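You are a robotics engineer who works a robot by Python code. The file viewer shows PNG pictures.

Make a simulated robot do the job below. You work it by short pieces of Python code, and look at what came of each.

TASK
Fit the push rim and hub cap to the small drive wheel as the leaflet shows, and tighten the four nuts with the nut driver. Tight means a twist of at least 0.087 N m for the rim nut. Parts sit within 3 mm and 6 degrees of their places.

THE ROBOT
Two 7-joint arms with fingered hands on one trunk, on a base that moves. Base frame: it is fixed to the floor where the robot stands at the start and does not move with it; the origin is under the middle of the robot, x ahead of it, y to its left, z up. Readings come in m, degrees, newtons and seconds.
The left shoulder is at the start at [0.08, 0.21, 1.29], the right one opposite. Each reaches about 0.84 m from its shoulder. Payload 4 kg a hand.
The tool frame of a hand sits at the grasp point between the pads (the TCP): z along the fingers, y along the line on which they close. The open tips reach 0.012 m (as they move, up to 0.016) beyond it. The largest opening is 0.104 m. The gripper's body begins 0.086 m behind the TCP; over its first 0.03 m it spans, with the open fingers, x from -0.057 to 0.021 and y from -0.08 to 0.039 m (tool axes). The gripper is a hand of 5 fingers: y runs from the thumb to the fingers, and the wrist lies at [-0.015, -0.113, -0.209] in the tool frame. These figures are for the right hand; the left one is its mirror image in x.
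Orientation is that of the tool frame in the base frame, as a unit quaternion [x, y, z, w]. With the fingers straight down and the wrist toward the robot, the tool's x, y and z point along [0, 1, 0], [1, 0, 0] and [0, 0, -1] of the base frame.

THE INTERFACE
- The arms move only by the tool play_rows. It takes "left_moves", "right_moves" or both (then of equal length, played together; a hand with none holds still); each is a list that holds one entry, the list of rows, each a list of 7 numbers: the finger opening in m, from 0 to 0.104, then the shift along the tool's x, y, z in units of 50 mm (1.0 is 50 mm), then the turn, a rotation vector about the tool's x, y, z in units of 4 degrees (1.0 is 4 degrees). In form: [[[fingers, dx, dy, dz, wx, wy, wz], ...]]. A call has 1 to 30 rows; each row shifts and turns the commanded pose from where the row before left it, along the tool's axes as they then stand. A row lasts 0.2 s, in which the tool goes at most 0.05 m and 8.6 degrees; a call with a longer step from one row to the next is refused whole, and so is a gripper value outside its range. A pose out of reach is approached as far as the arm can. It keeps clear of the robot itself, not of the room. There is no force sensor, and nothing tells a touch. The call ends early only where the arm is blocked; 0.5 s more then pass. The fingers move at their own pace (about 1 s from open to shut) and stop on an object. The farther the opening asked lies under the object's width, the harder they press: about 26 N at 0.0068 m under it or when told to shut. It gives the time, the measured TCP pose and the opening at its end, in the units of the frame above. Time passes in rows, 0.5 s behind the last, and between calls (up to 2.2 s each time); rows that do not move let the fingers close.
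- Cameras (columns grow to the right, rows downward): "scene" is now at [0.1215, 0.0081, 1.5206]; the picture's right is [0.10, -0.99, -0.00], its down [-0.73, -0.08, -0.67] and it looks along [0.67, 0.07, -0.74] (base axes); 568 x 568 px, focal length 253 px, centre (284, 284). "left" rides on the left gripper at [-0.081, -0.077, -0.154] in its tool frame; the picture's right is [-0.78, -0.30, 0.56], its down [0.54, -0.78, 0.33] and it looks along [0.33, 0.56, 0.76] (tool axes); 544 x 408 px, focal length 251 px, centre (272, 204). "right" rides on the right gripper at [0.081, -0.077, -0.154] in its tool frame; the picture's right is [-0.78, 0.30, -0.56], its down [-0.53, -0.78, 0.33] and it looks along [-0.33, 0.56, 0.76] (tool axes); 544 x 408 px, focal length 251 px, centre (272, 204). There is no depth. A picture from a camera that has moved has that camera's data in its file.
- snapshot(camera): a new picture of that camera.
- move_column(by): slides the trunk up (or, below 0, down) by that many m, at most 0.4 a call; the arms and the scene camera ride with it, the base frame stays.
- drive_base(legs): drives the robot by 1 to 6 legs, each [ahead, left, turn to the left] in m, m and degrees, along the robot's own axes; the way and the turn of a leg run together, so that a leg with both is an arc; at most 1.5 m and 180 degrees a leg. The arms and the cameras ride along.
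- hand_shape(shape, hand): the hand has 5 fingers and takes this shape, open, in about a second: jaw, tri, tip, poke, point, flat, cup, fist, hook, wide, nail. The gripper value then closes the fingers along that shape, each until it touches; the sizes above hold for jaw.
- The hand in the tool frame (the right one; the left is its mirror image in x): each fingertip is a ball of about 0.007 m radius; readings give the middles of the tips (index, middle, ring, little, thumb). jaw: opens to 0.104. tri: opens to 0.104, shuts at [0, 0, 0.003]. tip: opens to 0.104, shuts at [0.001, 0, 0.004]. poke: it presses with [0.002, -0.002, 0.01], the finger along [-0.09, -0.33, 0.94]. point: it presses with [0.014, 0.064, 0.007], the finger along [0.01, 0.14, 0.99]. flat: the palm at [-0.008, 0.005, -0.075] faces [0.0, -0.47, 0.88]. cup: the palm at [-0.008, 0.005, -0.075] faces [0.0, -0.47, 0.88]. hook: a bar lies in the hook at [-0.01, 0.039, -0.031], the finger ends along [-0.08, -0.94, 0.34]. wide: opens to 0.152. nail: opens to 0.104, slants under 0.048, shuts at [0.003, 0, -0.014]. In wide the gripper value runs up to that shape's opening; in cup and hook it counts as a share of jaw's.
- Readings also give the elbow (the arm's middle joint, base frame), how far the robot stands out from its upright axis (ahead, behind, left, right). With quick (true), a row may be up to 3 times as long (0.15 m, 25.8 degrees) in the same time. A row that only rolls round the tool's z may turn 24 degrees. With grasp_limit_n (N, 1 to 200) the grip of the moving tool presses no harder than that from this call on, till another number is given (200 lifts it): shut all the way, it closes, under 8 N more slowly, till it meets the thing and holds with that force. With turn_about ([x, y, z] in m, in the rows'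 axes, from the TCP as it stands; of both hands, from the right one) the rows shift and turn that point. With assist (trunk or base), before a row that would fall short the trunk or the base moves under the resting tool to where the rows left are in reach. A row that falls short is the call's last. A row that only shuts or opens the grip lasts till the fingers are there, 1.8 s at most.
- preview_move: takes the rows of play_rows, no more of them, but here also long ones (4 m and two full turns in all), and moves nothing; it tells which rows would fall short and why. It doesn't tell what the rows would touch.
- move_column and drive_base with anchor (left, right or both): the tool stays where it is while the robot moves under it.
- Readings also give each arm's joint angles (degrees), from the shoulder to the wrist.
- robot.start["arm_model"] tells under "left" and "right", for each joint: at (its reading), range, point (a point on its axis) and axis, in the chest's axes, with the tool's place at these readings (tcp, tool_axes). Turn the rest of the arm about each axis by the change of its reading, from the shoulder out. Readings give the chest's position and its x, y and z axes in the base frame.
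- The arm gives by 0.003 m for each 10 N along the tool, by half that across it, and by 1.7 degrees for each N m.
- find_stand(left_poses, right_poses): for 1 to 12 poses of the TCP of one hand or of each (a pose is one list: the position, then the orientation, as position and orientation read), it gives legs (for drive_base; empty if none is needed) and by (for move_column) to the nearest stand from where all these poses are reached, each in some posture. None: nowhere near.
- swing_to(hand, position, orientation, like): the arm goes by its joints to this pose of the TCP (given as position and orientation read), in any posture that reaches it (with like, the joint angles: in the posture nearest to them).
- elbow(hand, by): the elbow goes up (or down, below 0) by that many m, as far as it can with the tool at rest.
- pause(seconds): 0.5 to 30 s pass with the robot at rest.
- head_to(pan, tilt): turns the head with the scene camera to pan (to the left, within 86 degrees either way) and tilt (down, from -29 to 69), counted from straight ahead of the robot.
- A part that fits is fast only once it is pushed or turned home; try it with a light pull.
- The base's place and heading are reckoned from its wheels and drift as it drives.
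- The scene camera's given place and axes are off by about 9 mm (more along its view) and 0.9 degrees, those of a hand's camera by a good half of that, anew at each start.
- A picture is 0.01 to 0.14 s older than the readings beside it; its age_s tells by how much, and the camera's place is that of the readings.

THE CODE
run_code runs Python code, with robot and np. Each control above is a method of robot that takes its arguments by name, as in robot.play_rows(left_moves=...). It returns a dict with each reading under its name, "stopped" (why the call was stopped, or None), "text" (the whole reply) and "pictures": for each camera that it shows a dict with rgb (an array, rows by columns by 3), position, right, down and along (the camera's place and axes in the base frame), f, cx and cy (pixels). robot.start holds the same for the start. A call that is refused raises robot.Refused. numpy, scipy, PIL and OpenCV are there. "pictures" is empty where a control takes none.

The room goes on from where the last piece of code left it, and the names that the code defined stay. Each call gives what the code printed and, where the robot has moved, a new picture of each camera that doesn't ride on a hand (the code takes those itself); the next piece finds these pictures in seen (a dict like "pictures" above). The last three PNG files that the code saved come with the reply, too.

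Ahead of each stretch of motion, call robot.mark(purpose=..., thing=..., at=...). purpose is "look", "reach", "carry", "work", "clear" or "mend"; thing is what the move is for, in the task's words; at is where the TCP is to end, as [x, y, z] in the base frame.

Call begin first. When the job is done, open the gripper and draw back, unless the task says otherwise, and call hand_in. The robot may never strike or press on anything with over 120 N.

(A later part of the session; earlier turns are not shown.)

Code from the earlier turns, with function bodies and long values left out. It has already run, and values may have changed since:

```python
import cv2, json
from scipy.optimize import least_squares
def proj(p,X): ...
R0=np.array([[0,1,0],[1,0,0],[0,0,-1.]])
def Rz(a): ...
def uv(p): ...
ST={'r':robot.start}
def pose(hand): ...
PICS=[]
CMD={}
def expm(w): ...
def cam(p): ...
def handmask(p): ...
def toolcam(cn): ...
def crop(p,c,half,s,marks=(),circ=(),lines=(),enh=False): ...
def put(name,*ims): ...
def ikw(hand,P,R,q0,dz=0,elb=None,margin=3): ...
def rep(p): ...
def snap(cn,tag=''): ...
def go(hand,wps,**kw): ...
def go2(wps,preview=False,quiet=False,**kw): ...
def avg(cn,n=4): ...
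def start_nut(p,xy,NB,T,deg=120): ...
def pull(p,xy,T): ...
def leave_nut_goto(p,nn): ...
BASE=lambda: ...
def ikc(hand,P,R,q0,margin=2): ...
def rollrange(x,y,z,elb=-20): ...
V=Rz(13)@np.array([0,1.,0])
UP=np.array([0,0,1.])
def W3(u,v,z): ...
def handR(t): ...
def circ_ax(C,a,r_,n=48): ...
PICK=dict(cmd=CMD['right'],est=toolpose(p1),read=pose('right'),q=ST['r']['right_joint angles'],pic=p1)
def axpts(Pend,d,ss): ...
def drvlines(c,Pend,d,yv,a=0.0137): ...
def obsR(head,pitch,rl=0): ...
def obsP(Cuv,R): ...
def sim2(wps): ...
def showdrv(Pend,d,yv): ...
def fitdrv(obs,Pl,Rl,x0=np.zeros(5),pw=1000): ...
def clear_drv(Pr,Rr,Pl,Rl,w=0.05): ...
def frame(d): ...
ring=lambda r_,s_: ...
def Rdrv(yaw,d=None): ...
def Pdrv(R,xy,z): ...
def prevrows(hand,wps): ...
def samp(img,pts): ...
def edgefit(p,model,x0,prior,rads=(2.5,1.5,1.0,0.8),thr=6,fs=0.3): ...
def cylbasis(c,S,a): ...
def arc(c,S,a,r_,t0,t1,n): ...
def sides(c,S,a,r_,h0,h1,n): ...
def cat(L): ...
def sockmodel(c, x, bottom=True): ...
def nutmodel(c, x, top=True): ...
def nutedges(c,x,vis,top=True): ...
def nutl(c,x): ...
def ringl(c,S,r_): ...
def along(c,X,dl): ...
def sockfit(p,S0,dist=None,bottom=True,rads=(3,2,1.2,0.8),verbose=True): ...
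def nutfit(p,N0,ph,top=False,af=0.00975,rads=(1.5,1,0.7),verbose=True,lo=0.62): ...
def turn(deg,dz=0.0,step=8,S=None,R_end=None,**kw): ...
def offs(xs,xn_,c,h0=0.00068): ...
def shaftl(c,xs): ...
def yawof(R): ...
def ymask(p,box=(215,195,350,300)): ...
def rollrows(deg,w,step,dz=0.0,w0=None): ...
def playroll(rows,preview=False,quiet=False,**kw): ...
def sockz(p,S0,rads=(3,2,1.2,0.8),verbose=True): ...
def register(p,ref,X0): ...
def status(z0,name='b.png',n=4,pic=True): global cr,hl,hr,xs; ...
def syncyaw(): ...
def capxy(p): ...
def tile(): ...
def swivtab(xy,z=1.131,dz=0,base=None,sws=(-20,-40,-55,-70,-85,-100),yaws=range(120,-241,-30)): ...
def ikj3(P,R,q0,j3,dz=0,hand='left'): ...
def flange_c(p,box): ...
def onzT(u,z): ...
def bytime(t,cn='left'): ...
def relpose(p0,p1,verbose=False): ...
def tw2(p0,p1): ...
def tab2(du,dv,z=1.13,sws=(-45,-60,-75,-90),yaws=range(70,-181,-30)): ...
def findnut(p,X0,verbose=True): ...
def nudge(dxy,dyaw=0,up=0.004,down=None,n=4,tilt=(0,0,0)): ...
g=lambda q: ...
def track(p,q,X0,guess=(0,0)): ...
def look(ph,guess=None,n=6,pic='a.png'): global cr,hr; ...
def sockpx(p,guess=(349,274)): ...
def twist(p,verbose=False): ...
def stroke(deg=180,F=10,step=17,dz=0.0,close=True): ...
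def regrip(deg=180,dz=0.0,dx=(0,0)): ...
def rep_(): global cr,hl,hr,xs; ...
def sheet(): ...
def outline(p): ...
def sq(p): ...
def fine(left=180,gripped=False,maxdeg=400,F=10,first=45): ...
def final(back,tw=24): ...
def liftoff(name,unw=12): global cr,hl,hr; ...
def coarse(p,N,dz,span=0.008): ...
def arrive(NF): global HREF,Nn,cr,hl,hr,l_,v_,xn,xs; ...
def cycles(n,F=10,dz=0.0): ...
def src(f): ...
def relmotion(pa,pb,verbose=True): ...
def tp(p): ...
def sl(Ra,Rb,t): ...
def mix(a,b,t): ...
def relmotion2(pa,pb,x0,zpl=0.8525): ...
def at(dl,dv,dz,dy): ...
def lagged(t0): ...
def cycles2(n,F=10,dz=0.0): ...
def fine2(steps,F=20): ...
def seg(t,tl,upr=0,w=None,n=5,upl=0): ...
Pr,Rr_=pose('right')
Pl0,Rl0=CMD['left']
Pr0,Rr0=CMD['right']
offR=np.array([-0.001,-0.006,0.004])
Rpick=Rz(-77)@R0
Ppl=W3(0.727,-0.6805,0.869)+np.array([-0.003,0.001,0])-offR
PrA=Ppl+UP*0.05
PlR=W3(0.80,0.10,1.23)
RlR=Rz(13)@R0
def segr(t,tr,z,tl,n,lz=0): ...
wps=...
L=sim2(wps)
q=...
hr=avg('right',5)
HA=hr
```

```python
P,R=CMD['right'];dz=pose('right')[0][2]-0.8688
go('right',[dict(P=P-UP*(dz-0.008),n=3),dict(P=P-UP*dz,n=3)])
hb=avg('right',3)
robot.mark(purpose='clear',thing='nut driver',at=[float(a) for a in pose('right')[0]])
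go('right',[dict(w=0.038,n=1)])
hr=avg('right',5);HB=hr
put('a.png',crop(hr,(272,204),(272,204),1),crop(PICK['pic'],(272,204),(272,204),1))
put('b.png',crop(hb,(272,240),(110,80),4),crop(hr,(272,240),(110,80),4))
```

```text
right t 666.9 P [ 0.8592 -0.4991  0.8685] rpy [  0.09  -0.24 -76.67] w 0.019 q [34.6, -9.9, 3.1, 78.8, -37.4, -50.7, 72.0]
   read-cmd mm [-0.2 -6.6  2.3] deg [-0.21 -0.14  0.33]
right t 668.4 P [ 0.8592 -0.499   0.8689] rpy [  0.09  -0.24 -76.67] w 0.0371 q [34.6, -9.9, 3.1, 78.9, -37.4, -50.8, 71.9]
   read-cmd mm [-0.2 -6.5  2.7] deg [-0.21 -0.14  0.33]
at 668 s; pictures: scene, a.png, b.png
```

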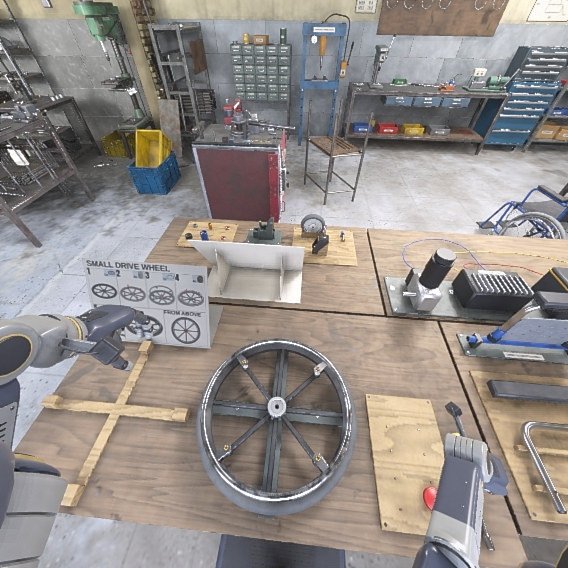

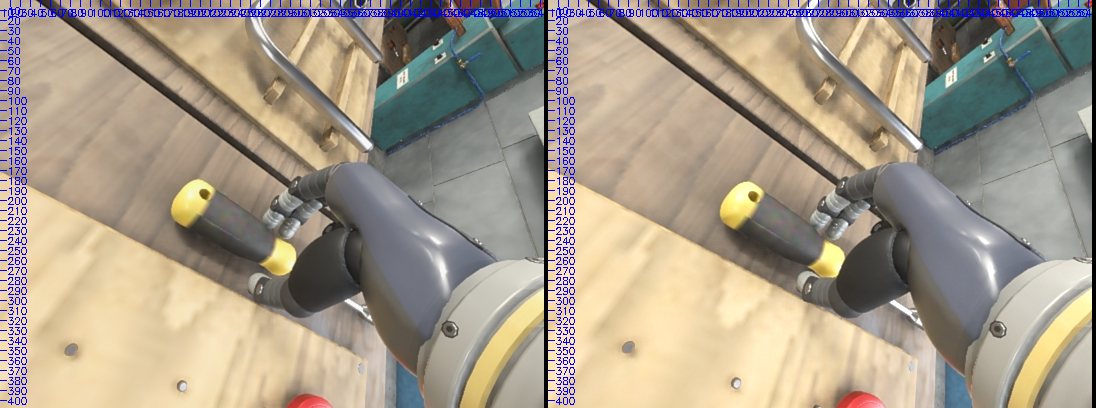

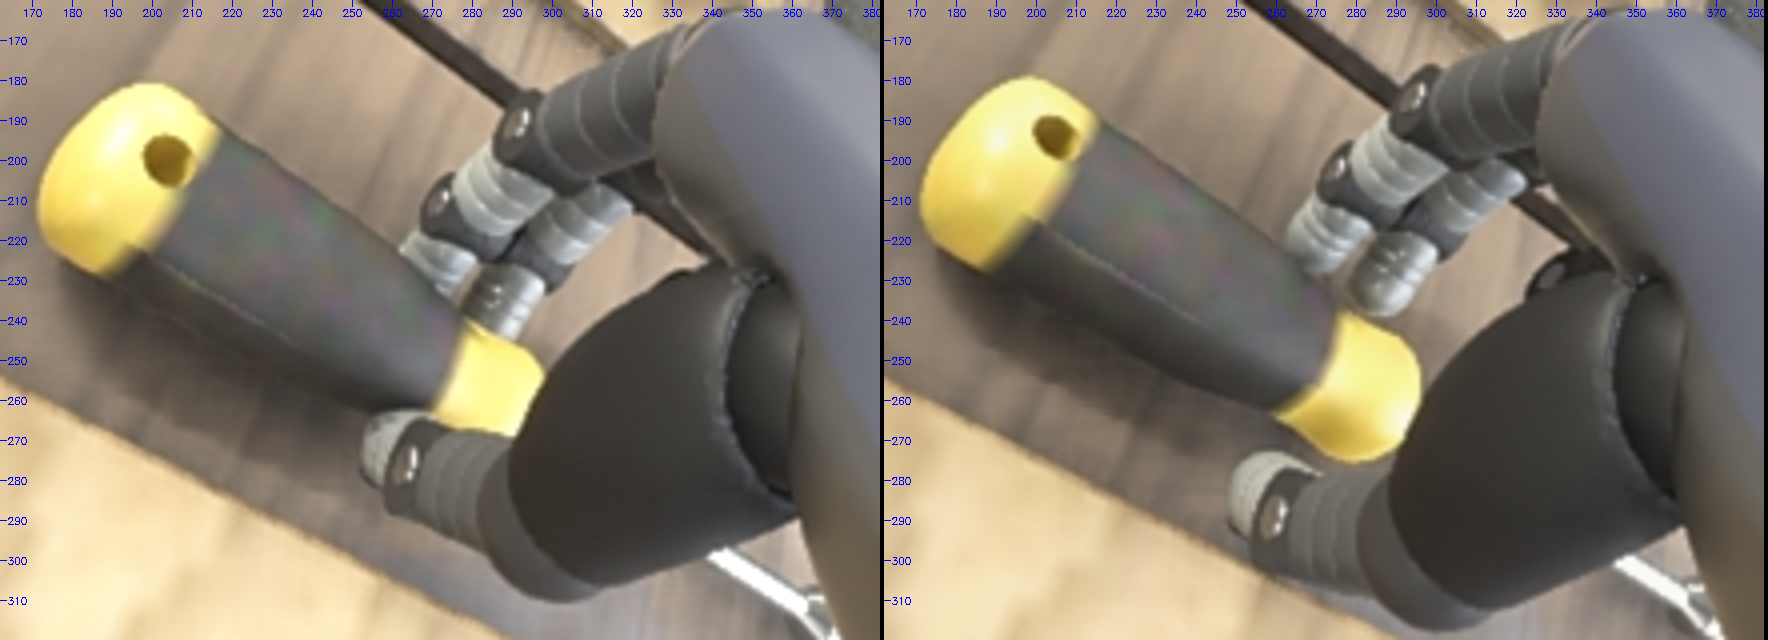

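```python
CAP0=W3(0.654,-0.58,0.872);cands=[]
for i,p in enumerate(PICS):
    try: c=cam(p)
    except Exception as e: continue
    dv=CAP0-c['position'];z=dv@c['along']
    if z<0.05: continue
    u_=proj(c,CAP0)
    if not(5<u_[0]<p['rgb'].shape[1]-5 and 5<u_[1]<p['rgb'].shape[0]+10): continue
    rp=int(0.035/z*251)+4;w=p['rgb'][max(0,int(u_[1])-rp):int(u_[1])+rp,max(0,int(u_[0])-rp):int(u_[0])+rp].astype(float)
    red=((w[...,0]>1.7*w[...,1])&(w[...,0]>90)).sum()
    if red>60: cands.append((red,i,p['cam'],np.round(u_),round(z,2),round(np.degrees(np.arcsin(-dv[2]/np.linalg.norm(dv))))))
cands.sort(key=lambda t:-t[0]);seenp=[];sel=[]
for c_ in cands:
    o=cam(PICS[c_[1]])['position']
    if any(np.linalg.norm(o-q)<0.02 for q in seenp): continue
    seenp.append(o);sel.append(c_)
for c_ in sel[:30]: print(c_)
def capcrop(i,size=330):
    p=PICS[i];c=cam(p);z=(CAP0-c['position'])@c['along'];h=int(0.05/z*251)+2;return crop(p,proj(c,CAP0),h,max(1,size//(2*h)))
put('a.png',*[capcrop(c_[1]) for c_ in sel[:6]])
put('b.png',*[capcrop(c_[1]) for c_ in sorted(sel,key=lambda t:t[5])[:6]])
print([c_[1] for c_ in sorted(sel,key=lambda t:t[5])[:6]])
```

```text
(np.int64(6640), 157, 'right', array([182., 358.]), np.float64(0.14), 72)
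(np.int64(4812), 159, 'right', array([166., 352.]), np.float64(0.17), 74)
(np.int64(4032), 9, 'right', array([254., 375.]), np.float64(0.16), 58)
(np.int64(2375), 7, 'right', array([224., 351.]), np.float64(0.21), 65)
(np.int64(1221), 5, 'right', array([223., 327.]), np.float64(0.3), 66)
(np.int64(1022), 181, 'right', array([257., 410.]), np.float64(0.21), 55)
(np.int64(866), 887, 'left', array([488.,  57.]), np.float64(0.4), 47)
(np.int64(760), 15, 'right', array([341., 362.]), np.float64(0.36), 42)
(np.int64(736), 16, 'right', array([384., 388.]), np.float64(0.35), 35)
(np.int64(509), 17, 'right', array([396., 397.]), np.float64(0.33), 33)
(np.int64(507), 10, 'scene', array([493., 441.]), np.float64(0.55), 53)
(np.int64(480), 104, 'right', array([296.,  97.]), np.float64(0.41), 31)
(np.int64(437), 116, 'right', array([332., 288.]), np.float64(0.28), 43)
(np.int64(424), 111, 'right', array([286., 107.]), np.float64(0.43), 34)
(np.int64(394), 40, 'scene', array([475., 404.]), np.float64(0.61), 52)
(np.int64(392), 713, 'left', array([528., 136.]), np.float64(0.34), 59)
(np.int64(387), 200, 'left', array([457., 319.]), np.float64(0.56), 48)
(np.int64(374), 693, 'left', array([368., 118.]), np.float64(0.48), 51)
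(np.int64(373), 909, 'left', array([359.,  80.]), np.float64(0.53), 43)
(np.int64(347), 113, 'right', array([359., 284.]), np.float64(0.25), 37)
(np.int64(321), 19, 'right', array([422., 404.]), np.float64(0.31), 29)
(np.int64(298), 193, 'left', array([449., 320.]), np.float64(0.62), 47)
(np.int64(275), 892, 'left', array([314., 102.]), np.float64(0.58), 42)
(np.int64(270), 960, 'left', array([330., 103.]), np.float64(0.59), 44)
(np.int64(234), 320, 'scene', array([441., 422.]), np.float64(0.73), 58)
(np.int64(232), 914, 'left', array([281., 123.]), np.float64(0.61), 41)
(np.int64(194), 924, 'left', array([249., 157.]), np.float64(0.65), 40)
(np.int64(165), 738, 'scene', array([435., 499.]), np.float64(0.62), 65)
(np.int64(96), 0, 'scene', array([425., 282.]), np.float64(0.87), 40)
(np.int64(94), 697, 'left', array([272., 175.]), np.float64(0.58), 46)
[19, 104, 17, 111, 16, 113]
at 668 s; pictures: a.png, b.png
```

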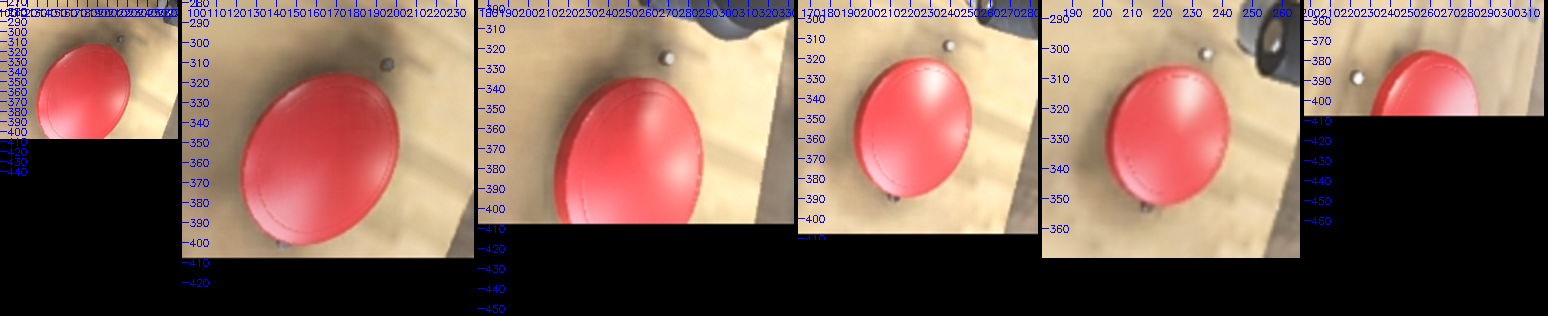

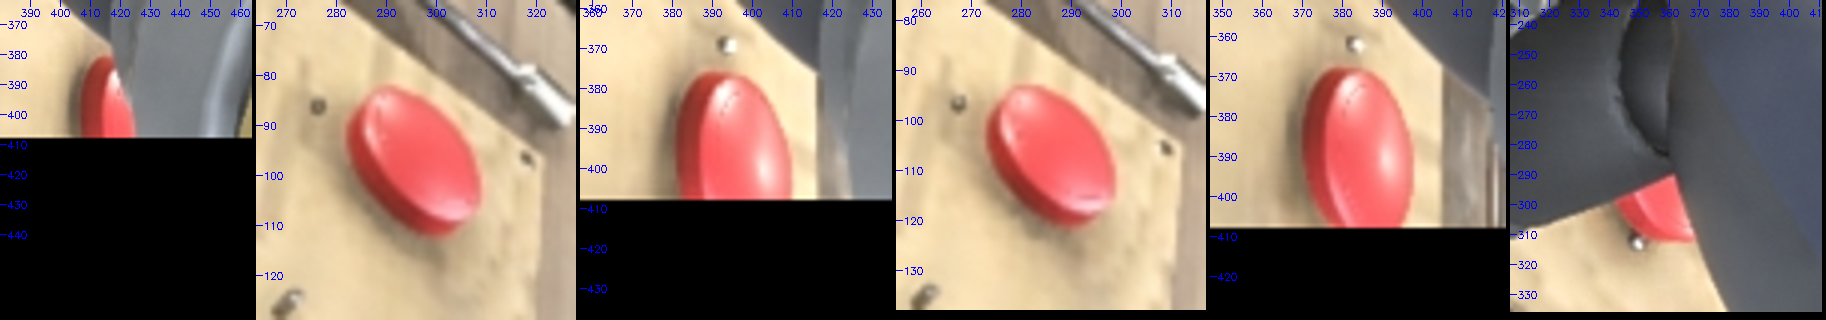

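```python
def redpts(p,X0,rad=0.04):
    c=cam(p);u_=proj(c,X0);z=(X0-c['position'])@c['along'];rp=rad/z*251*1.5+4
    im=p['rgb'].astype(np.float32);s=(im[...,0]-im[...,1])/(im[...,0]+im[...,1]+20)-(im[...,1]-im[...,2])/(im[...,1]+im[...,2]+20)
    S=4;sb=cv2.resize(cv2.GaussianBlur(s,(0,0),0.5),None,fx=S,fy=S,interpolation=cv2.INTER_CUBIC)
    yy,xx=np.mgrid[:sb.shape[0],:sb.shape[1]];near=((xx+.5)/S-u_[0])**2+((yy+.5)/S-u_[1])**2<rp**2
    m=((sb>0.12)&near).astype(np.uint8);k,lab,st,ce=cv2.connectedComponentsWithStats(m);i=1+st[1:,4].argmax()
    cs,_=cv2.findContours((lab==i).astype(np.uint8),cv2.RETR_EXTERNAL,cv2.CHAIN_APPROX_NONE);q=(max(cs,key=len)[:,0]+.5)/S
    h,w=s.shape;q=q[(q[:,0]>2)&(q[:,0]<w-2)&(q[:,1]>2)&(q[:,1]<h-2)];return q[::max(1,len(q)//70)]
TH=np.linspace(0,2*np.pi,72,endpoint=False);CIR=np.stack([np.cos(TH),np.sin(TH),0*TH],1)
def capmodel(C,r,h,dm,Rm=np.eye(3)):
    "C: middle of the rim's lower edge"
    pts=[CIR*r,CIR*r+UP*h]+[CIR*r*f+UP*(h+dm*(1-f*f)) for f in(0.85,0.65,0.4,0.15)]
    return np.vstack(pts)@Rm.T+C
def hulld(c,X,q):
    u_=proj(c,X);from scipy.spatial import ConvexHull
    e=ConvexHull(u_).equations;return (q@e[:,:2].T+e[:,2]).max(1)
ids=[5,7,9,15,16,17,104,111,157,159,181]
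print([(i,'est' in PICS[i]) for i in ids])
Q={i:redpts(PICS[i],CAP0) for i in ids};CS={i:cam(PICS[i]) for i in ids}
def f(x): return np.concatenate([hulld(CS[i],capmodel(x[:3],*x[3:6]),Q[i]) for i in ids])
s=least_squares(f,np.r_[CAP0,0.024,0.008,0.003],loss='cauchy',f_scale=0.5,x_scale=1e-3);XC=s.x;print(uv(XC[:3]),XC[3:],np.median(abs(s.fun)))
def capov(i,x,size=330):
    p=PICS[i];c=cam(p);z=(CAP0-c['position'])@c['along'];h=int(0.045/z*251)+2;M=capmodel(x[:3],*x[3:6])
    return crop(p,proj(c,x[:3]),h,max(1,size//(2*h)),lines=[proj(c,M[:72]),proj(c,M[72:144])])
put('a.png',*[capov(i,XC) for i in(5,7,9,159,181)]);put('b.png',*[capov(i,XC) for i in(15,16,17,104,111)])
p=snap('scene');put('c.png',crop(p,(148,305),(66,48),12))
```

```text
[(5, True), (7, True), (9, True), (15, True), (16, True), (17, True), (104, False), (111, True), (157, True), (159, False), (181, True)]
[ 0.6522 -0.58    0.8676] [0.025  0.0081 0.003 ] 0.2495890330776973
at 668 s; pictures: a.png, b.png, c.png
```

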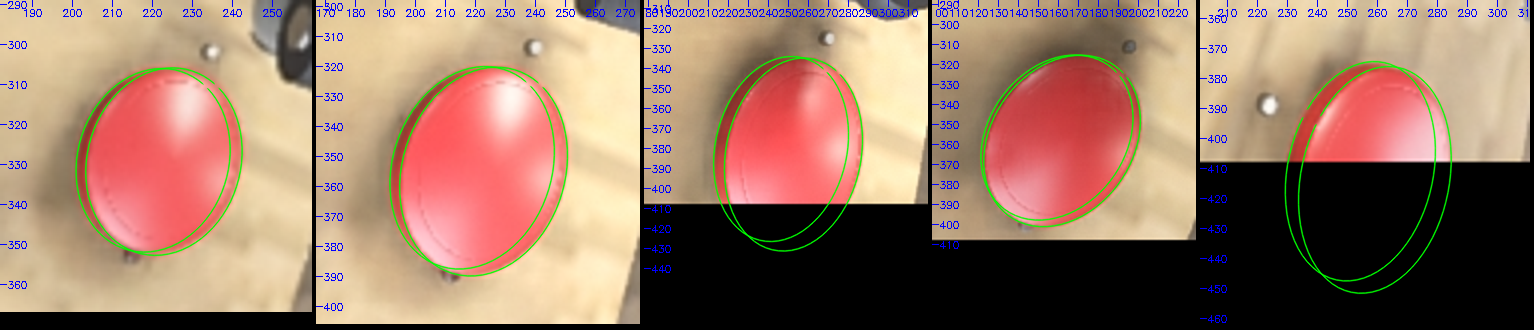

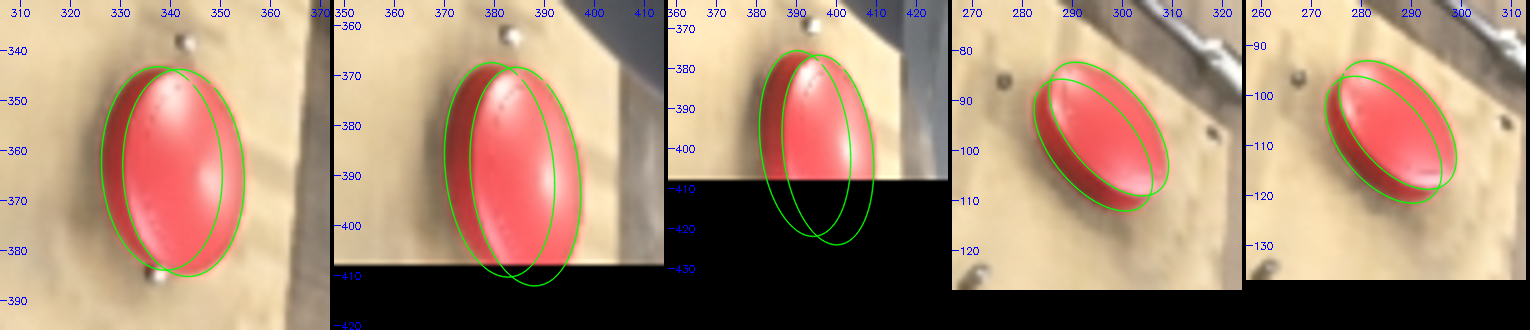

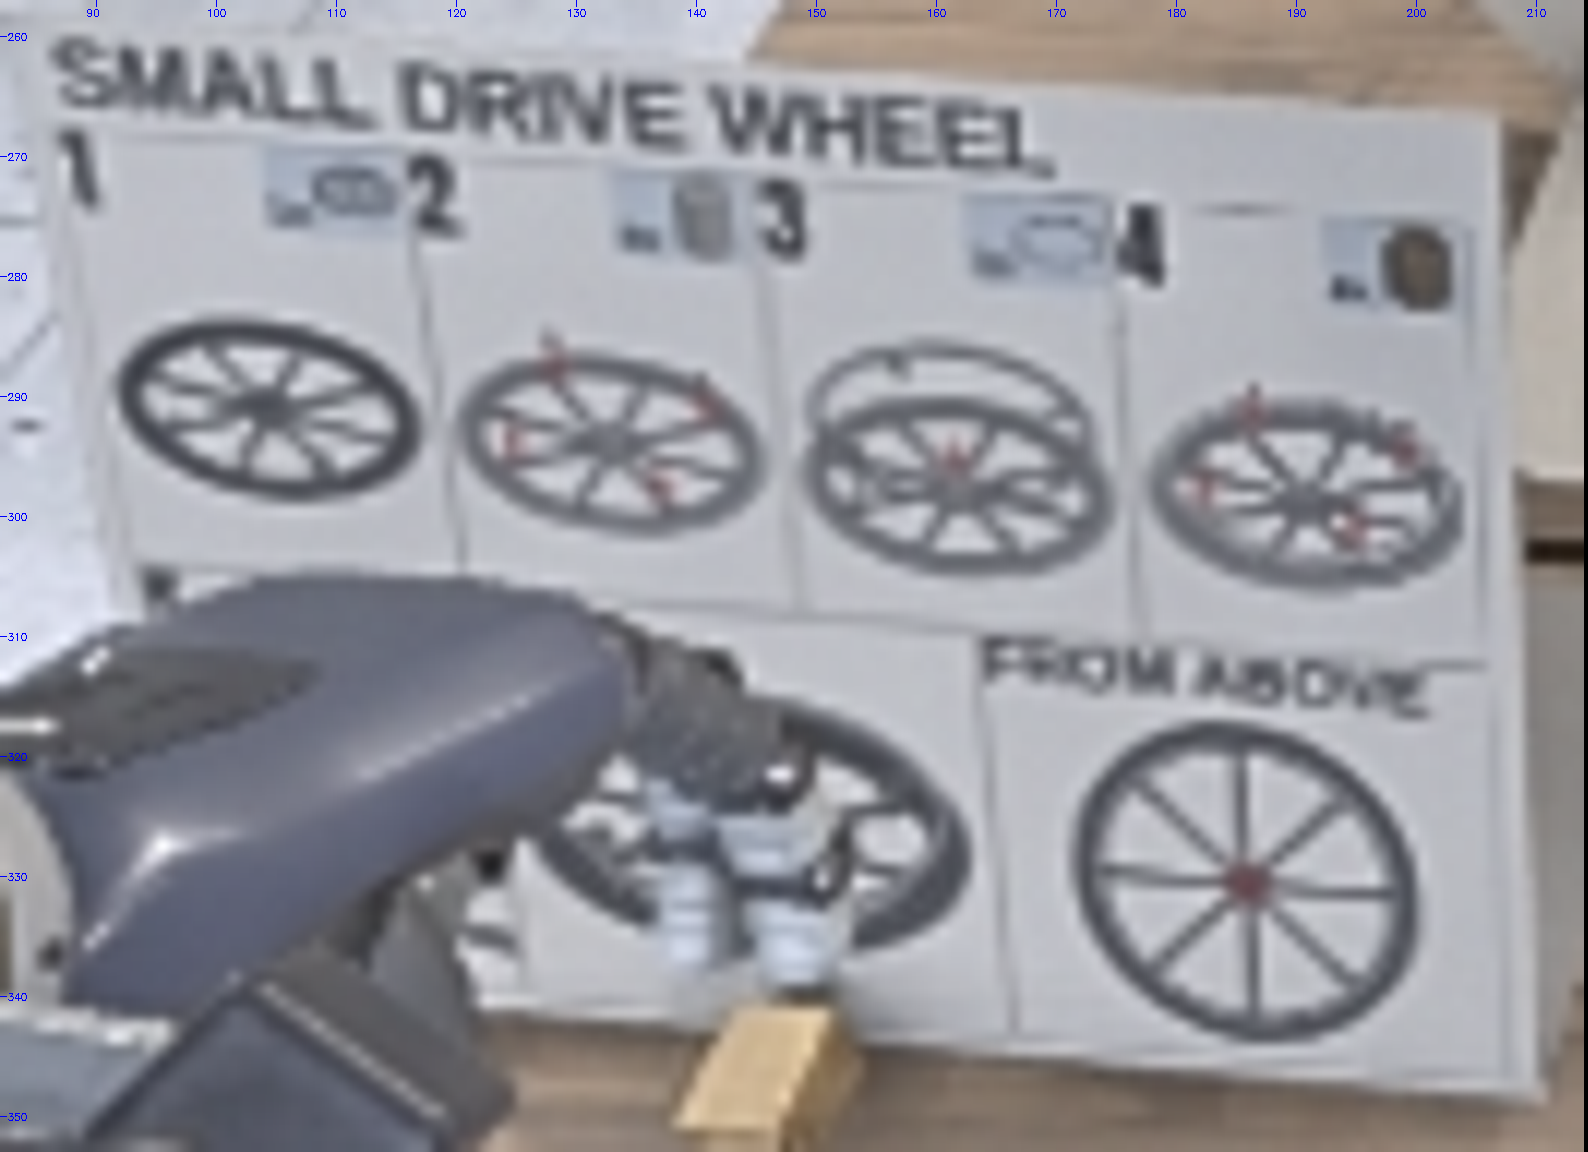

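```python
offR=np.array([-0.0002,-0.0066,0.0025])
# where the map lies in today's odometry, from the cap as seen just now
for p_ in(HA,HB):
    q_=redpts(p_,XC[:3]);c_=cam(p_)
    s_=least_squares(lambda x:hulld(c_,capmodel(np.r_[x,XC[2]],*XC[3:6]),q_),XC[:2],loss='cauchy',f_scale=0.5,x_scale=1e-3);print(np.round((s_.x-XC[:2])*1000,1))
    if p_ is HA: CP=np.r_[s_.x,XC[2]]
P,R=CMD['right'];Rg=Rz(-70)@R0;Pg=np.r_[CP[:2],0.8765]-offR
wps=[dict(P=P+UP*0.03,w=0.042,n=3),dict(P=mix(P,Pg,0.3)*[1,1,0]+UP*0.916,R=Rz(-75)@R0,w=0.055,n=2),dict(P=mix(P,Pg,0.85)*[1,1,0]+UP*0.917,R=Rg,w=0.07,n=3),dict(P=Pg+UP*0.028,w=0.07,n=3)]
r=go('right',wps,preview=True)
if 'every row' in r['text']:
    robot.mark(purpose='reach',thing='hub cap',at=[float(a) for a in Pg+offR])
    go('right',wps)
    hr=avg('right',5);cr=cam(hr);q_=redpts(hr,CP)
    put('a.png',crop(hr,(272,240),(130,100),4,lines=[proj(cr,capmodel(CP,*XC[3:6])[:72]),proj(cr,capmodel(CP,*XC[3:6])[72:144])],circ=[(a,0.3) for a in q_]))
```

```text
[-2.2  1.4]
[-3.4  1.3]
11 every row is in reach
right fingertips at the last pose, as now bent (base frame): [[0.781, -0.438, 0.901], [0.764, -0.444, 0.901], [0.738, -0.418, 0.962], [0.726, -0.421, 0.968], [0.755, -0.391, 0.901]]
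right t 671.5 P [ 0.762  -0.4171  0.9059] rpy [  0.32  -0.17 -69.83] w 0.0701 q [24.2, -35.7, -0.2, 100.0, -41.7, -51.1, 82.2]
   read-cmd mm [-2.  -6.7  3.9] deg [-0.05 -0.36  0.17]
at 672 s; pictures: scene, a.png
```

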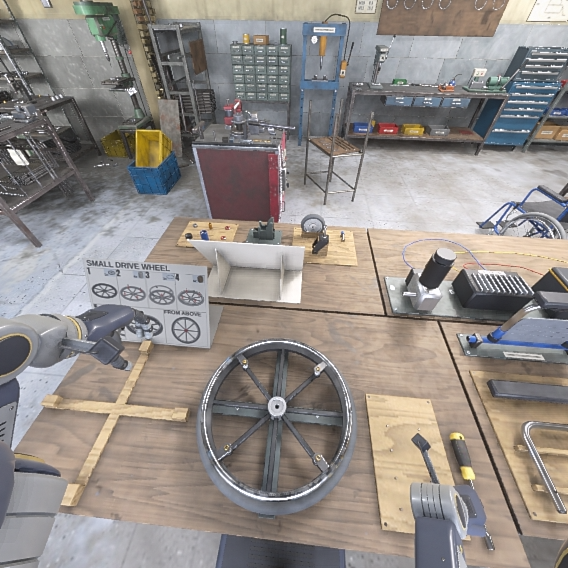

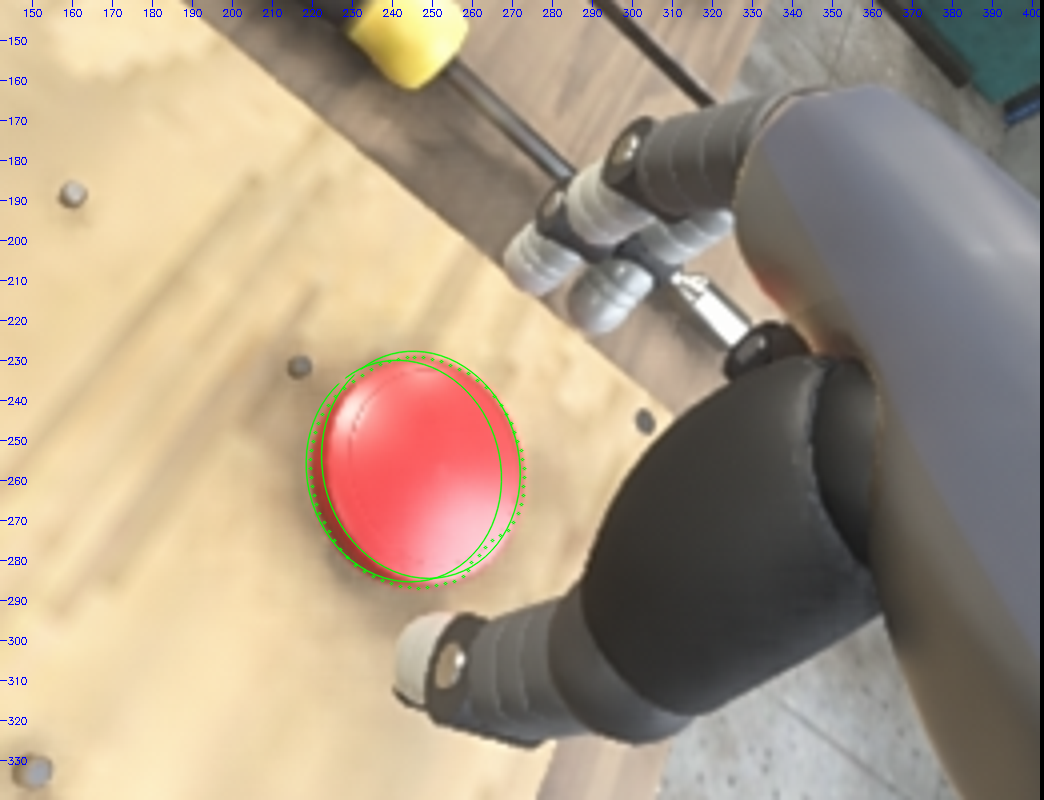

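```python
def hullpts(q):
    h=cv2.convexHull(q.astype(np.float32));d=np.array([cv2.pointPolygonTest(h,(float(a),float(b)),True) for a,b in q]);return q[d<0.35]
q_=hullpts(q_)
s_=least_squares(lambda x:hulld(cr,capmodel(np.r_[x,XC[2]],*XC[3:6]),q_),CP[:2],loss='cauchy',f_scale=0.4,x_scale=1e-3);CP=np.r_[s_.x,XC[2]]
Pt,Rt=tp(hr);rel=Rt.T@(CP-Pt);print('cap in tool',np.round(rel*1000,1),np.median(abs(s_.fun)),Pt,pose('right')[0])
P,R=CMD['right'];d=CP-Pt;d[2]=0.8765-0.5*(Pt[2]+pose('right')[0][2]);d=d-R@[0,-0.001,0];print(d)
go('right',[dict(P=P+d*[1,1,0.6],n=2),dict(P=P+d,w=0.064,n=3)])
hr=avg('right',5);q_=hullpts(redpts(hr,CP));Pt,Rt=tp(hr);CR=toolcam('right')
FL=np.diag([1,-1,-1.])
zc=Pt[2]-XC[2]
s_=least_squares(lambda x:hulld(CR,capmodel(np.r_[x,zc],*XC[3:6],Rm=FL),q_),[0,0],loss='cauchy',f_scale=0.4,x_scale=1e-3);print('cap in tool',s_.x*1e3,zc)
M=capmodel(np.r_[s_.x,zc],*XC[3:6],Rm=FL)
put('a.png',crop(hr,(272,245),(80,70),6,lines=[proj(CR,M[:72]),proj(CR,M[72:144])],circ=[(a,0.2) for a in q_]));print(ST['r']['right_fingertips'])
```

```text
cap in tool [ 1.4  0.4 38.2] 0.1816980203359151 [ 0.7606 -0.4169  0.9057] [ 0.762  -0.4171  0.9059]
[ 0.002  -0.0009 -0.0293]
right t 673.6 P [ 0.7666 -0.418   0.8747] rpy [  0.32  -0.17 -69.83] w 0.0642 q [24.6, -32.6, -0.2, 92.7, -44.1, -47.8, 85.5]
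   read-cmd mm [ 0.6 -6.7  2. ] deg [-0.05 -0.36  0.17]
cap in tool [-2.1087 -1.0509] 0.009503061771998111
[[0.0086, 0.038, 0.0036], [-0.0094, 0.0388, 0.0042], [-0.025, -0.0072, -0.0545], [-0.0357, -0.0073, -0.0617], [-0.0003, -0.0413, 0.0035]]
at 674 s; pictures: scene, a.png
```

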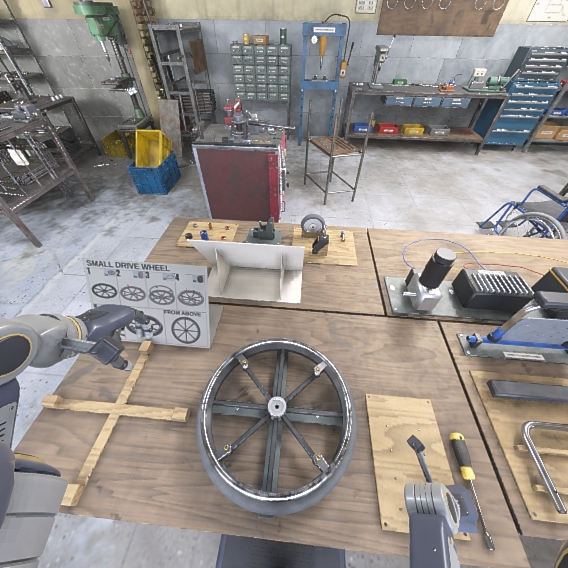

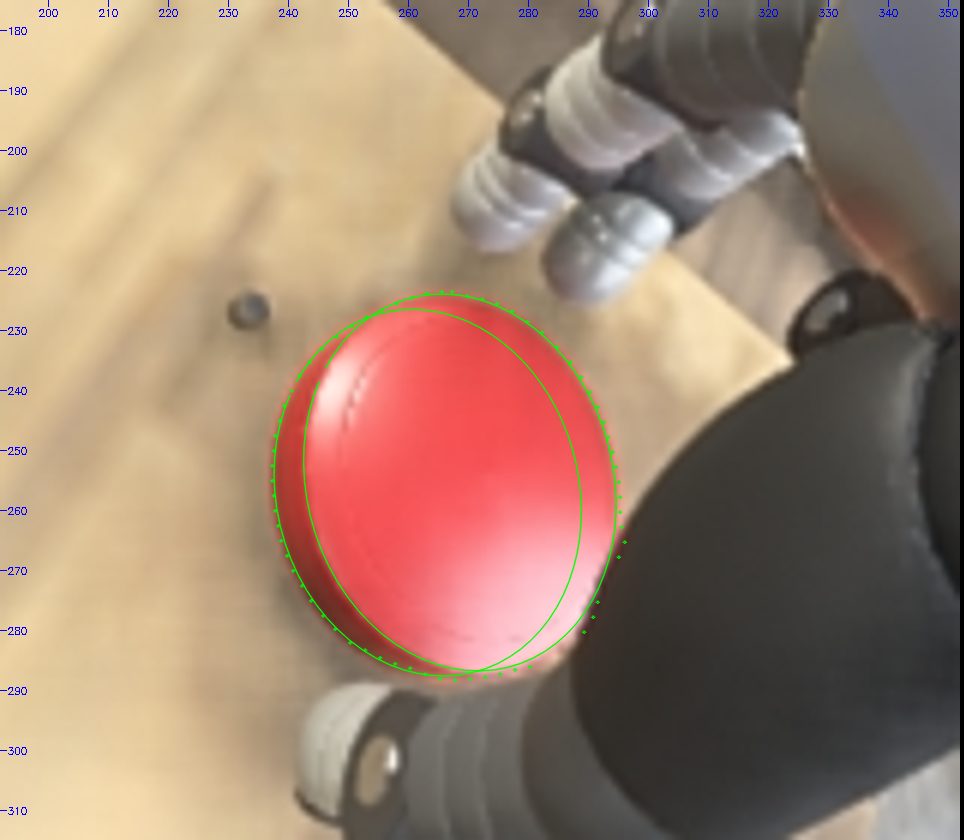

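```python
P,R=CMD['right']
go('right',[dict(P=P+R@[-0.001,0,0],w=0.056,n=1),dict(w=0.0,n=1)],grasp_limit_n=20)
hG=avg('right',5);ZG=(tp(hG)[0][2],pose('right')[0][2],CMD['right'][0][2]);print(ST['r']['right_fingertips'],ZG)
def capin(p,x0,free=(0,1),verbose=True,name=None):
    "cap in the tool frame: x, y, z of the rim's lower edge, tilts"
    q=dict(p);q['est']=(CR['position'],np.stack([CR['right'],CR['down'],CR['along']],1));q_=hullpts(redpts(q,np.array(x0[:3])))
    x0=np.array(x0,float);free=list(free)
    def full(y): x=x0.copy();x[free]=y;return x
    mod=lambda x:capmodel(x[:3],*XC[3:6],Rm=expm([x[3],x[4],0])@FL)
    s=least_squares(lambda y:hulld(CR,mod(full(y)),q_),x0[free],loss='cauchy',f_scale=0.3,x_scale=np.array([1e-3,1e-3,1e-3,0.03,0.03])[free]);x=full(s.x)
    if verbose: print('cap in tool',np.round(x[:3]*1e3,2),'tilt',np.round(np.degrees(x[3:]),1),'res %.2f'%np.median(abs(s.fun)))
    M=mod(x)
    return x,crop(p,(268,255),(50,50),8,lines=[proj(CR,M[:72]),proj(CR,M[72:144])],circ=[(a,0.15) for a in q_])
xg,im1=capin(hG,[0,0,0.0085,0,0])
if ST['r']['right_width']>0.04:
    robot.mark(purpose='carry',thing='hub cap',at=[0.829,0.0136,0.926])
    P,R=CMD['right'];go('right',[dict(P=P+UP*0.012,n=2),dict(P=P+UP*0.04,n=2)])
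    hr=avg('right',5);xg2,im2=capin(hr,xg);capin(hr,xg,free=(0,1,3,4));put('a.png',im1,im2);print(ST['r']['right_fingertips'])
    put('b.png',crop(hr,(272,204),(272,204),1))
```

```text
right t 675.1 P [ 0.7667 -0.4179  0.8748] rpy [  0.32  -0.17 -69.83] w 0.0427 q [24.6, -32.6, -0.2, 92.8, -44.1, -47.8, 85.5]
   read-cmd mm [ 1.6 -6.2  2.1] deg [-0.05 -0.36  0.17]
[[0.0088, 0.0277, 0.0036], [-0.0086, 0.0289, 0.0036], [-0.0243, -0.0065, -0.0576], [-0.0362, -0.0083, -0.0628], [0.0003, -0.0295, 0.0035]] (np.float64(0.8771470477356282), np.float64(0.8748), np.float64(0.8726784843751885))
cap in tool [-1.43  1.21  8.5 ] tilt [0. 0.] res 0.25
right t 676.4 P [ 0.7659 -0.4163  0.9139] rpy [  0.32  -0.17 -69.83] w 0.0396 q [24.4, -35.7, -0.3, 102.0, -40.7, -52.5, 80.4]
   read-cmd mm [ 0.8 -4.6  1.2] deg [-0.05 -0.36  0.17]
cap in tool [-2.    1.47  8.5 ] tilt [0. 0.] res 0.28
cap in tool [-2.01  1.47  8.5 ] tilt [ 0. -0.] res 0.28
[[0.0088, 0.0277, 0.0036], [-0.0096, 0.0282, 0.0039], [-0.0253, -0.0053, -0.0653], [-0.037, -0.0058, -0.0718], [0.0003, -0.0295, 0.0035]]
at 676 s; pictures: scene, a.png, b.png
```

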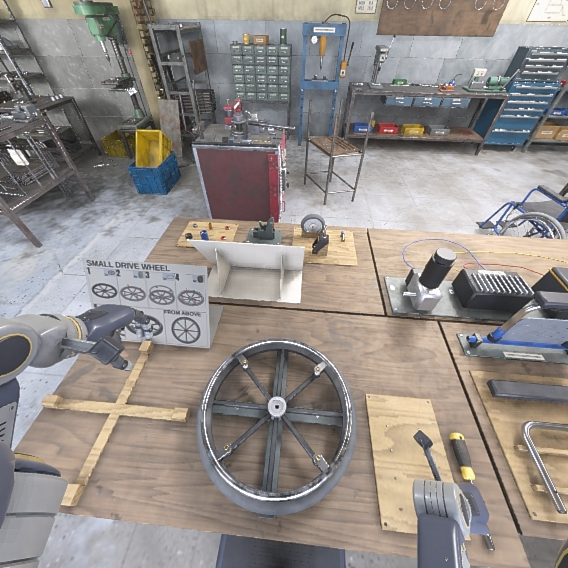

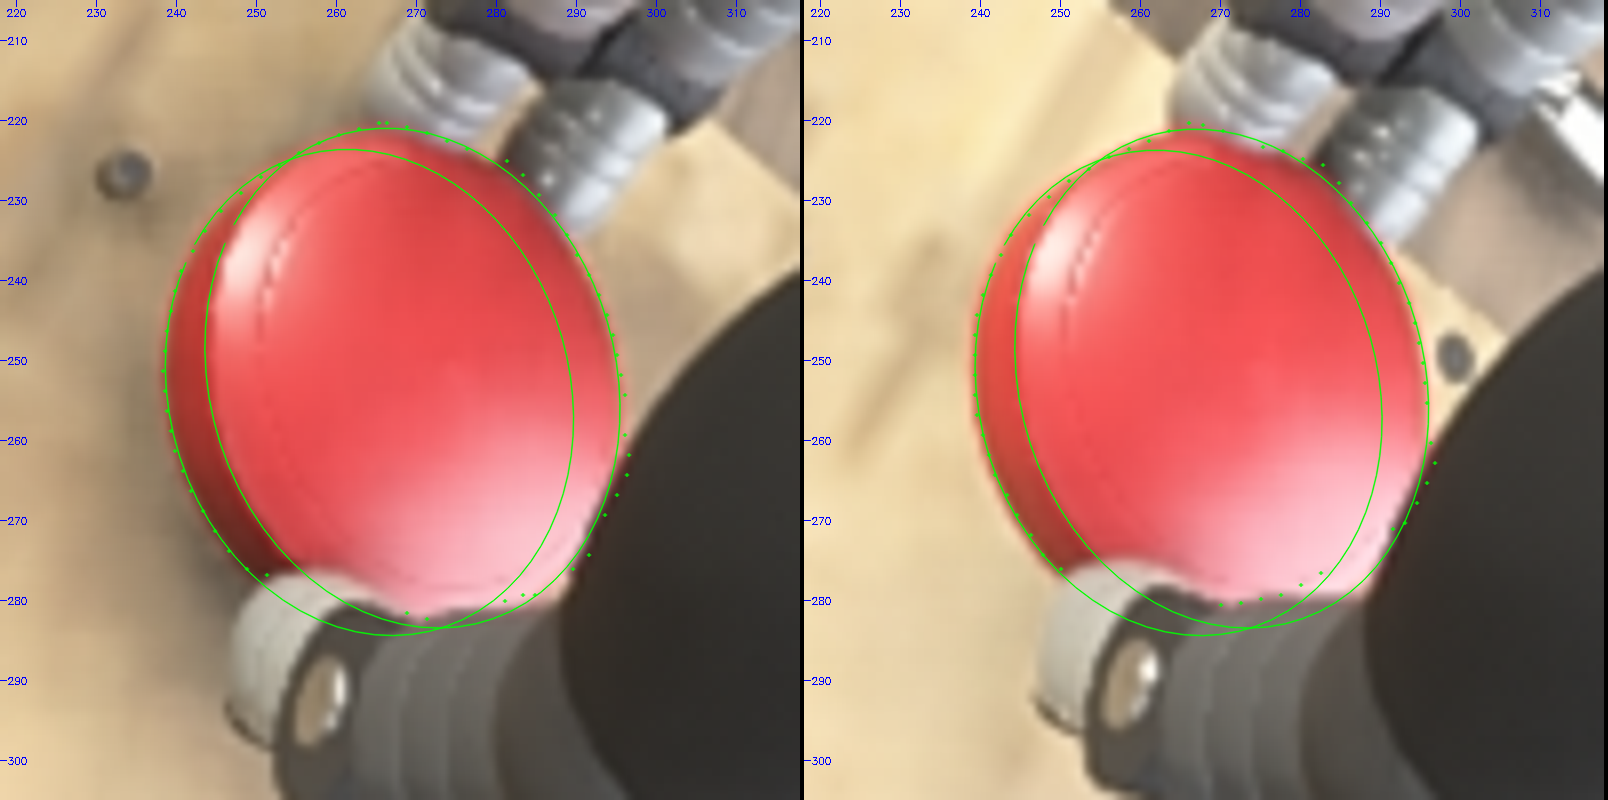

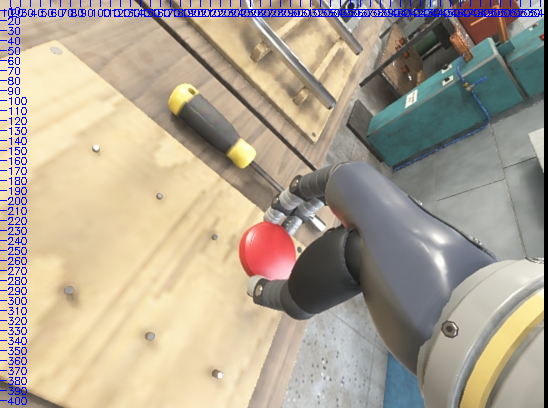

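```python
HUB0=np.array([0.8295,0.0136,0.917]);cands=[]
for i,p in enumerate(PICS):
    if p['cam']=='scene': continue
    c=cam(p);dv=HUB0-c['position'];z=dv@c['along']
    if z<0.05: continue
    u_=proj(c,HUB0)
    if not(35<u_[0]<510 and 35<u_[1]<375): continue
    try: hm=handmask(p)
    except Exception: hm=np.ones((408,544),np.uint8)
    ring=proj(c,HUB0+CIR*0.027).astype(int);ring=np.clip(ring,0,[543,407])
    if hm[ring[:,1],ring[:,0]].mean()<0.9: continue
    cands.append((round(z,3),i,p['cam'],np.round(u_),round(np.degrees(np.arcsin(-dv[2]/np.linalg.norm(dv)))),p['stand'],'est' in p))
cands.sort(key=lambda t:t[0]);seenp=[];sel=[]
for c_ in cands:
    o=cam(PICS[c_[1]])['position']
    if any(np.linalg.norm(o-q)<0.03 for q in seenp): continue
    seenp.append(o);sel.append(c_)
for c_ in sel[:18]: print(c_)
def hubcrop(i,size=380,**k):
    p=PICS[i];c=cam(p);z=(HUB0-c['position'])@c['along'];h=int(0.042/z*251)+2;return crop(p,proj(c,HUB0),h,max(1,size//(2*h)),**k)
put('a.png',*[hubcrop(c_[1]) for c_ in sel[:5]]);put('b.png',*[hubcrop(c_[1]) for c_ in sel[5:10]]);put('c.png',*[hubcrop(c_[1]) for c_ in sel[10:15]])
```

```text
Traceback (most recent call last):
  File "code249", line 12, in <module>
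    cands.append((round(z,3),i,p['cam'],np.round(u_),round(np.degrees(np.arcsin(-dv[2]/np.linalg.norm(dv)))),p['stand'],'est' in p))
                                                                                                             ~^^^^^^^^^
KeyError: 'stand'
at 676 s; pictures: none, as the robot has not moved
```

```python
cands=[]
for i,p in enumerate(PICS):
    if p['cam']=='scene': continue
    c=cam(p);dv=HUB0-c['position'];z=dv@c['along']
    if z<0.05: continue
    u_=proj(c,HUB0)
    if not(35<u_[0]<510 and 35<u_[1]<375): continue
    try: hm=handmask(p)
    except Exception: hm=np.ones((408,544),np.uint8)
    ring=proj(c,HUB0+CIR*0.027).astype(int);ring=np.clip(ring,0,[543,407])
    if hm[ring[:,1],ring[:,0]].mean()<0.9: continue
    cands.append((round(z,3),i,p['cam'],np.round(u_),round(np.degrees(np.arcsin(-dv[2]/np.linalg.norm(dv)))),p.get('stand'),'est' in p))
cands.sort(key=lambda t:t[0]);seenp=[];sel=[]
for c_ in cands:
    o=cam(PICS[c_[1]])['position']
    if any(np.linalg.norm(o-q)<0.03 for q in seenp): continue
    seenp.append(o);sel.append(c_)
for c_ in sel[:18]: print(c_)
def hubcrop(i,size=380,**k):
    p=PICS[i];c=cam(p);z=(HUB0-c['position'])@c['along'];h=int(0.042/z*251)+2;return crop(p,proj(c,HUB0),h,max(1,size//(2*h)),**k)
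put('a.png',*[hubcrop(c_[1]) for c_ in sel[:5]]);put('b.png',*[hubcrop(c_[1]) for c_ in sel[5:10]]);put('c.png',*[hubcrop(c_[1]) for c_ in sel[10:15]])
```

```text
(np.float64(0.195), 166, 'right', array([119., 100.]), 51, 3, False)
(np.float64(0.213), 101, 'right', array([154.,  97.]), 48, 3, False)
(np.float64(0.224), 19, 'right', array([208.,  77.]), 40, 1, True)
(np.float64(0.25), 17, 'right', array([195., 102.]), 45, 1, True)
(np.float64(0.253), 1219, 'left', array([491., 371.]), 81, 4, False)
(np.float64(0.26), 886, 'left', array([487., 365.]), 81, 4, False)
(np.float64(0.269), 1042, 'left', array([502., 337.]), 83, 4, False)
(np.float64(0.278), 14, 'right', array([145.,  86.]), 47, None, True)
(np.float64(0.292), 378, 'left', array([488., 246.]), 77, 3, False)
(np.float64(0.298), 709, 'right', array([177., 201.]), 21, 3, False)
(np.float64(0.305), 914, 'left', array([473., 221.]), 74, 4, False)
(np.float64(0.305), 957, 'left', array([491., 264.]), 80, 4, False)
(np.float64(0.312), 1099, 'left', array([466., 209.]), 72, 4, False)
(np.float64(0.318), 75, 'right', array([310., 122.]), 32, 3, True)
(np.float64(0.329), 896, 'left', array([445., 193.]), 69, 4, False)
(np.float64(0.336), 402, 'left', array([438., 194.]), 69, 3, False)
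(np.float64(0.346), 1199, 'left', array([424., 180.]), 66, 4, False)
(np.float64(0.352), 78, 'right', array([280., 148.]), 40, 3, True)
at 676 s; pictures: a.png, b.png, c.png
```

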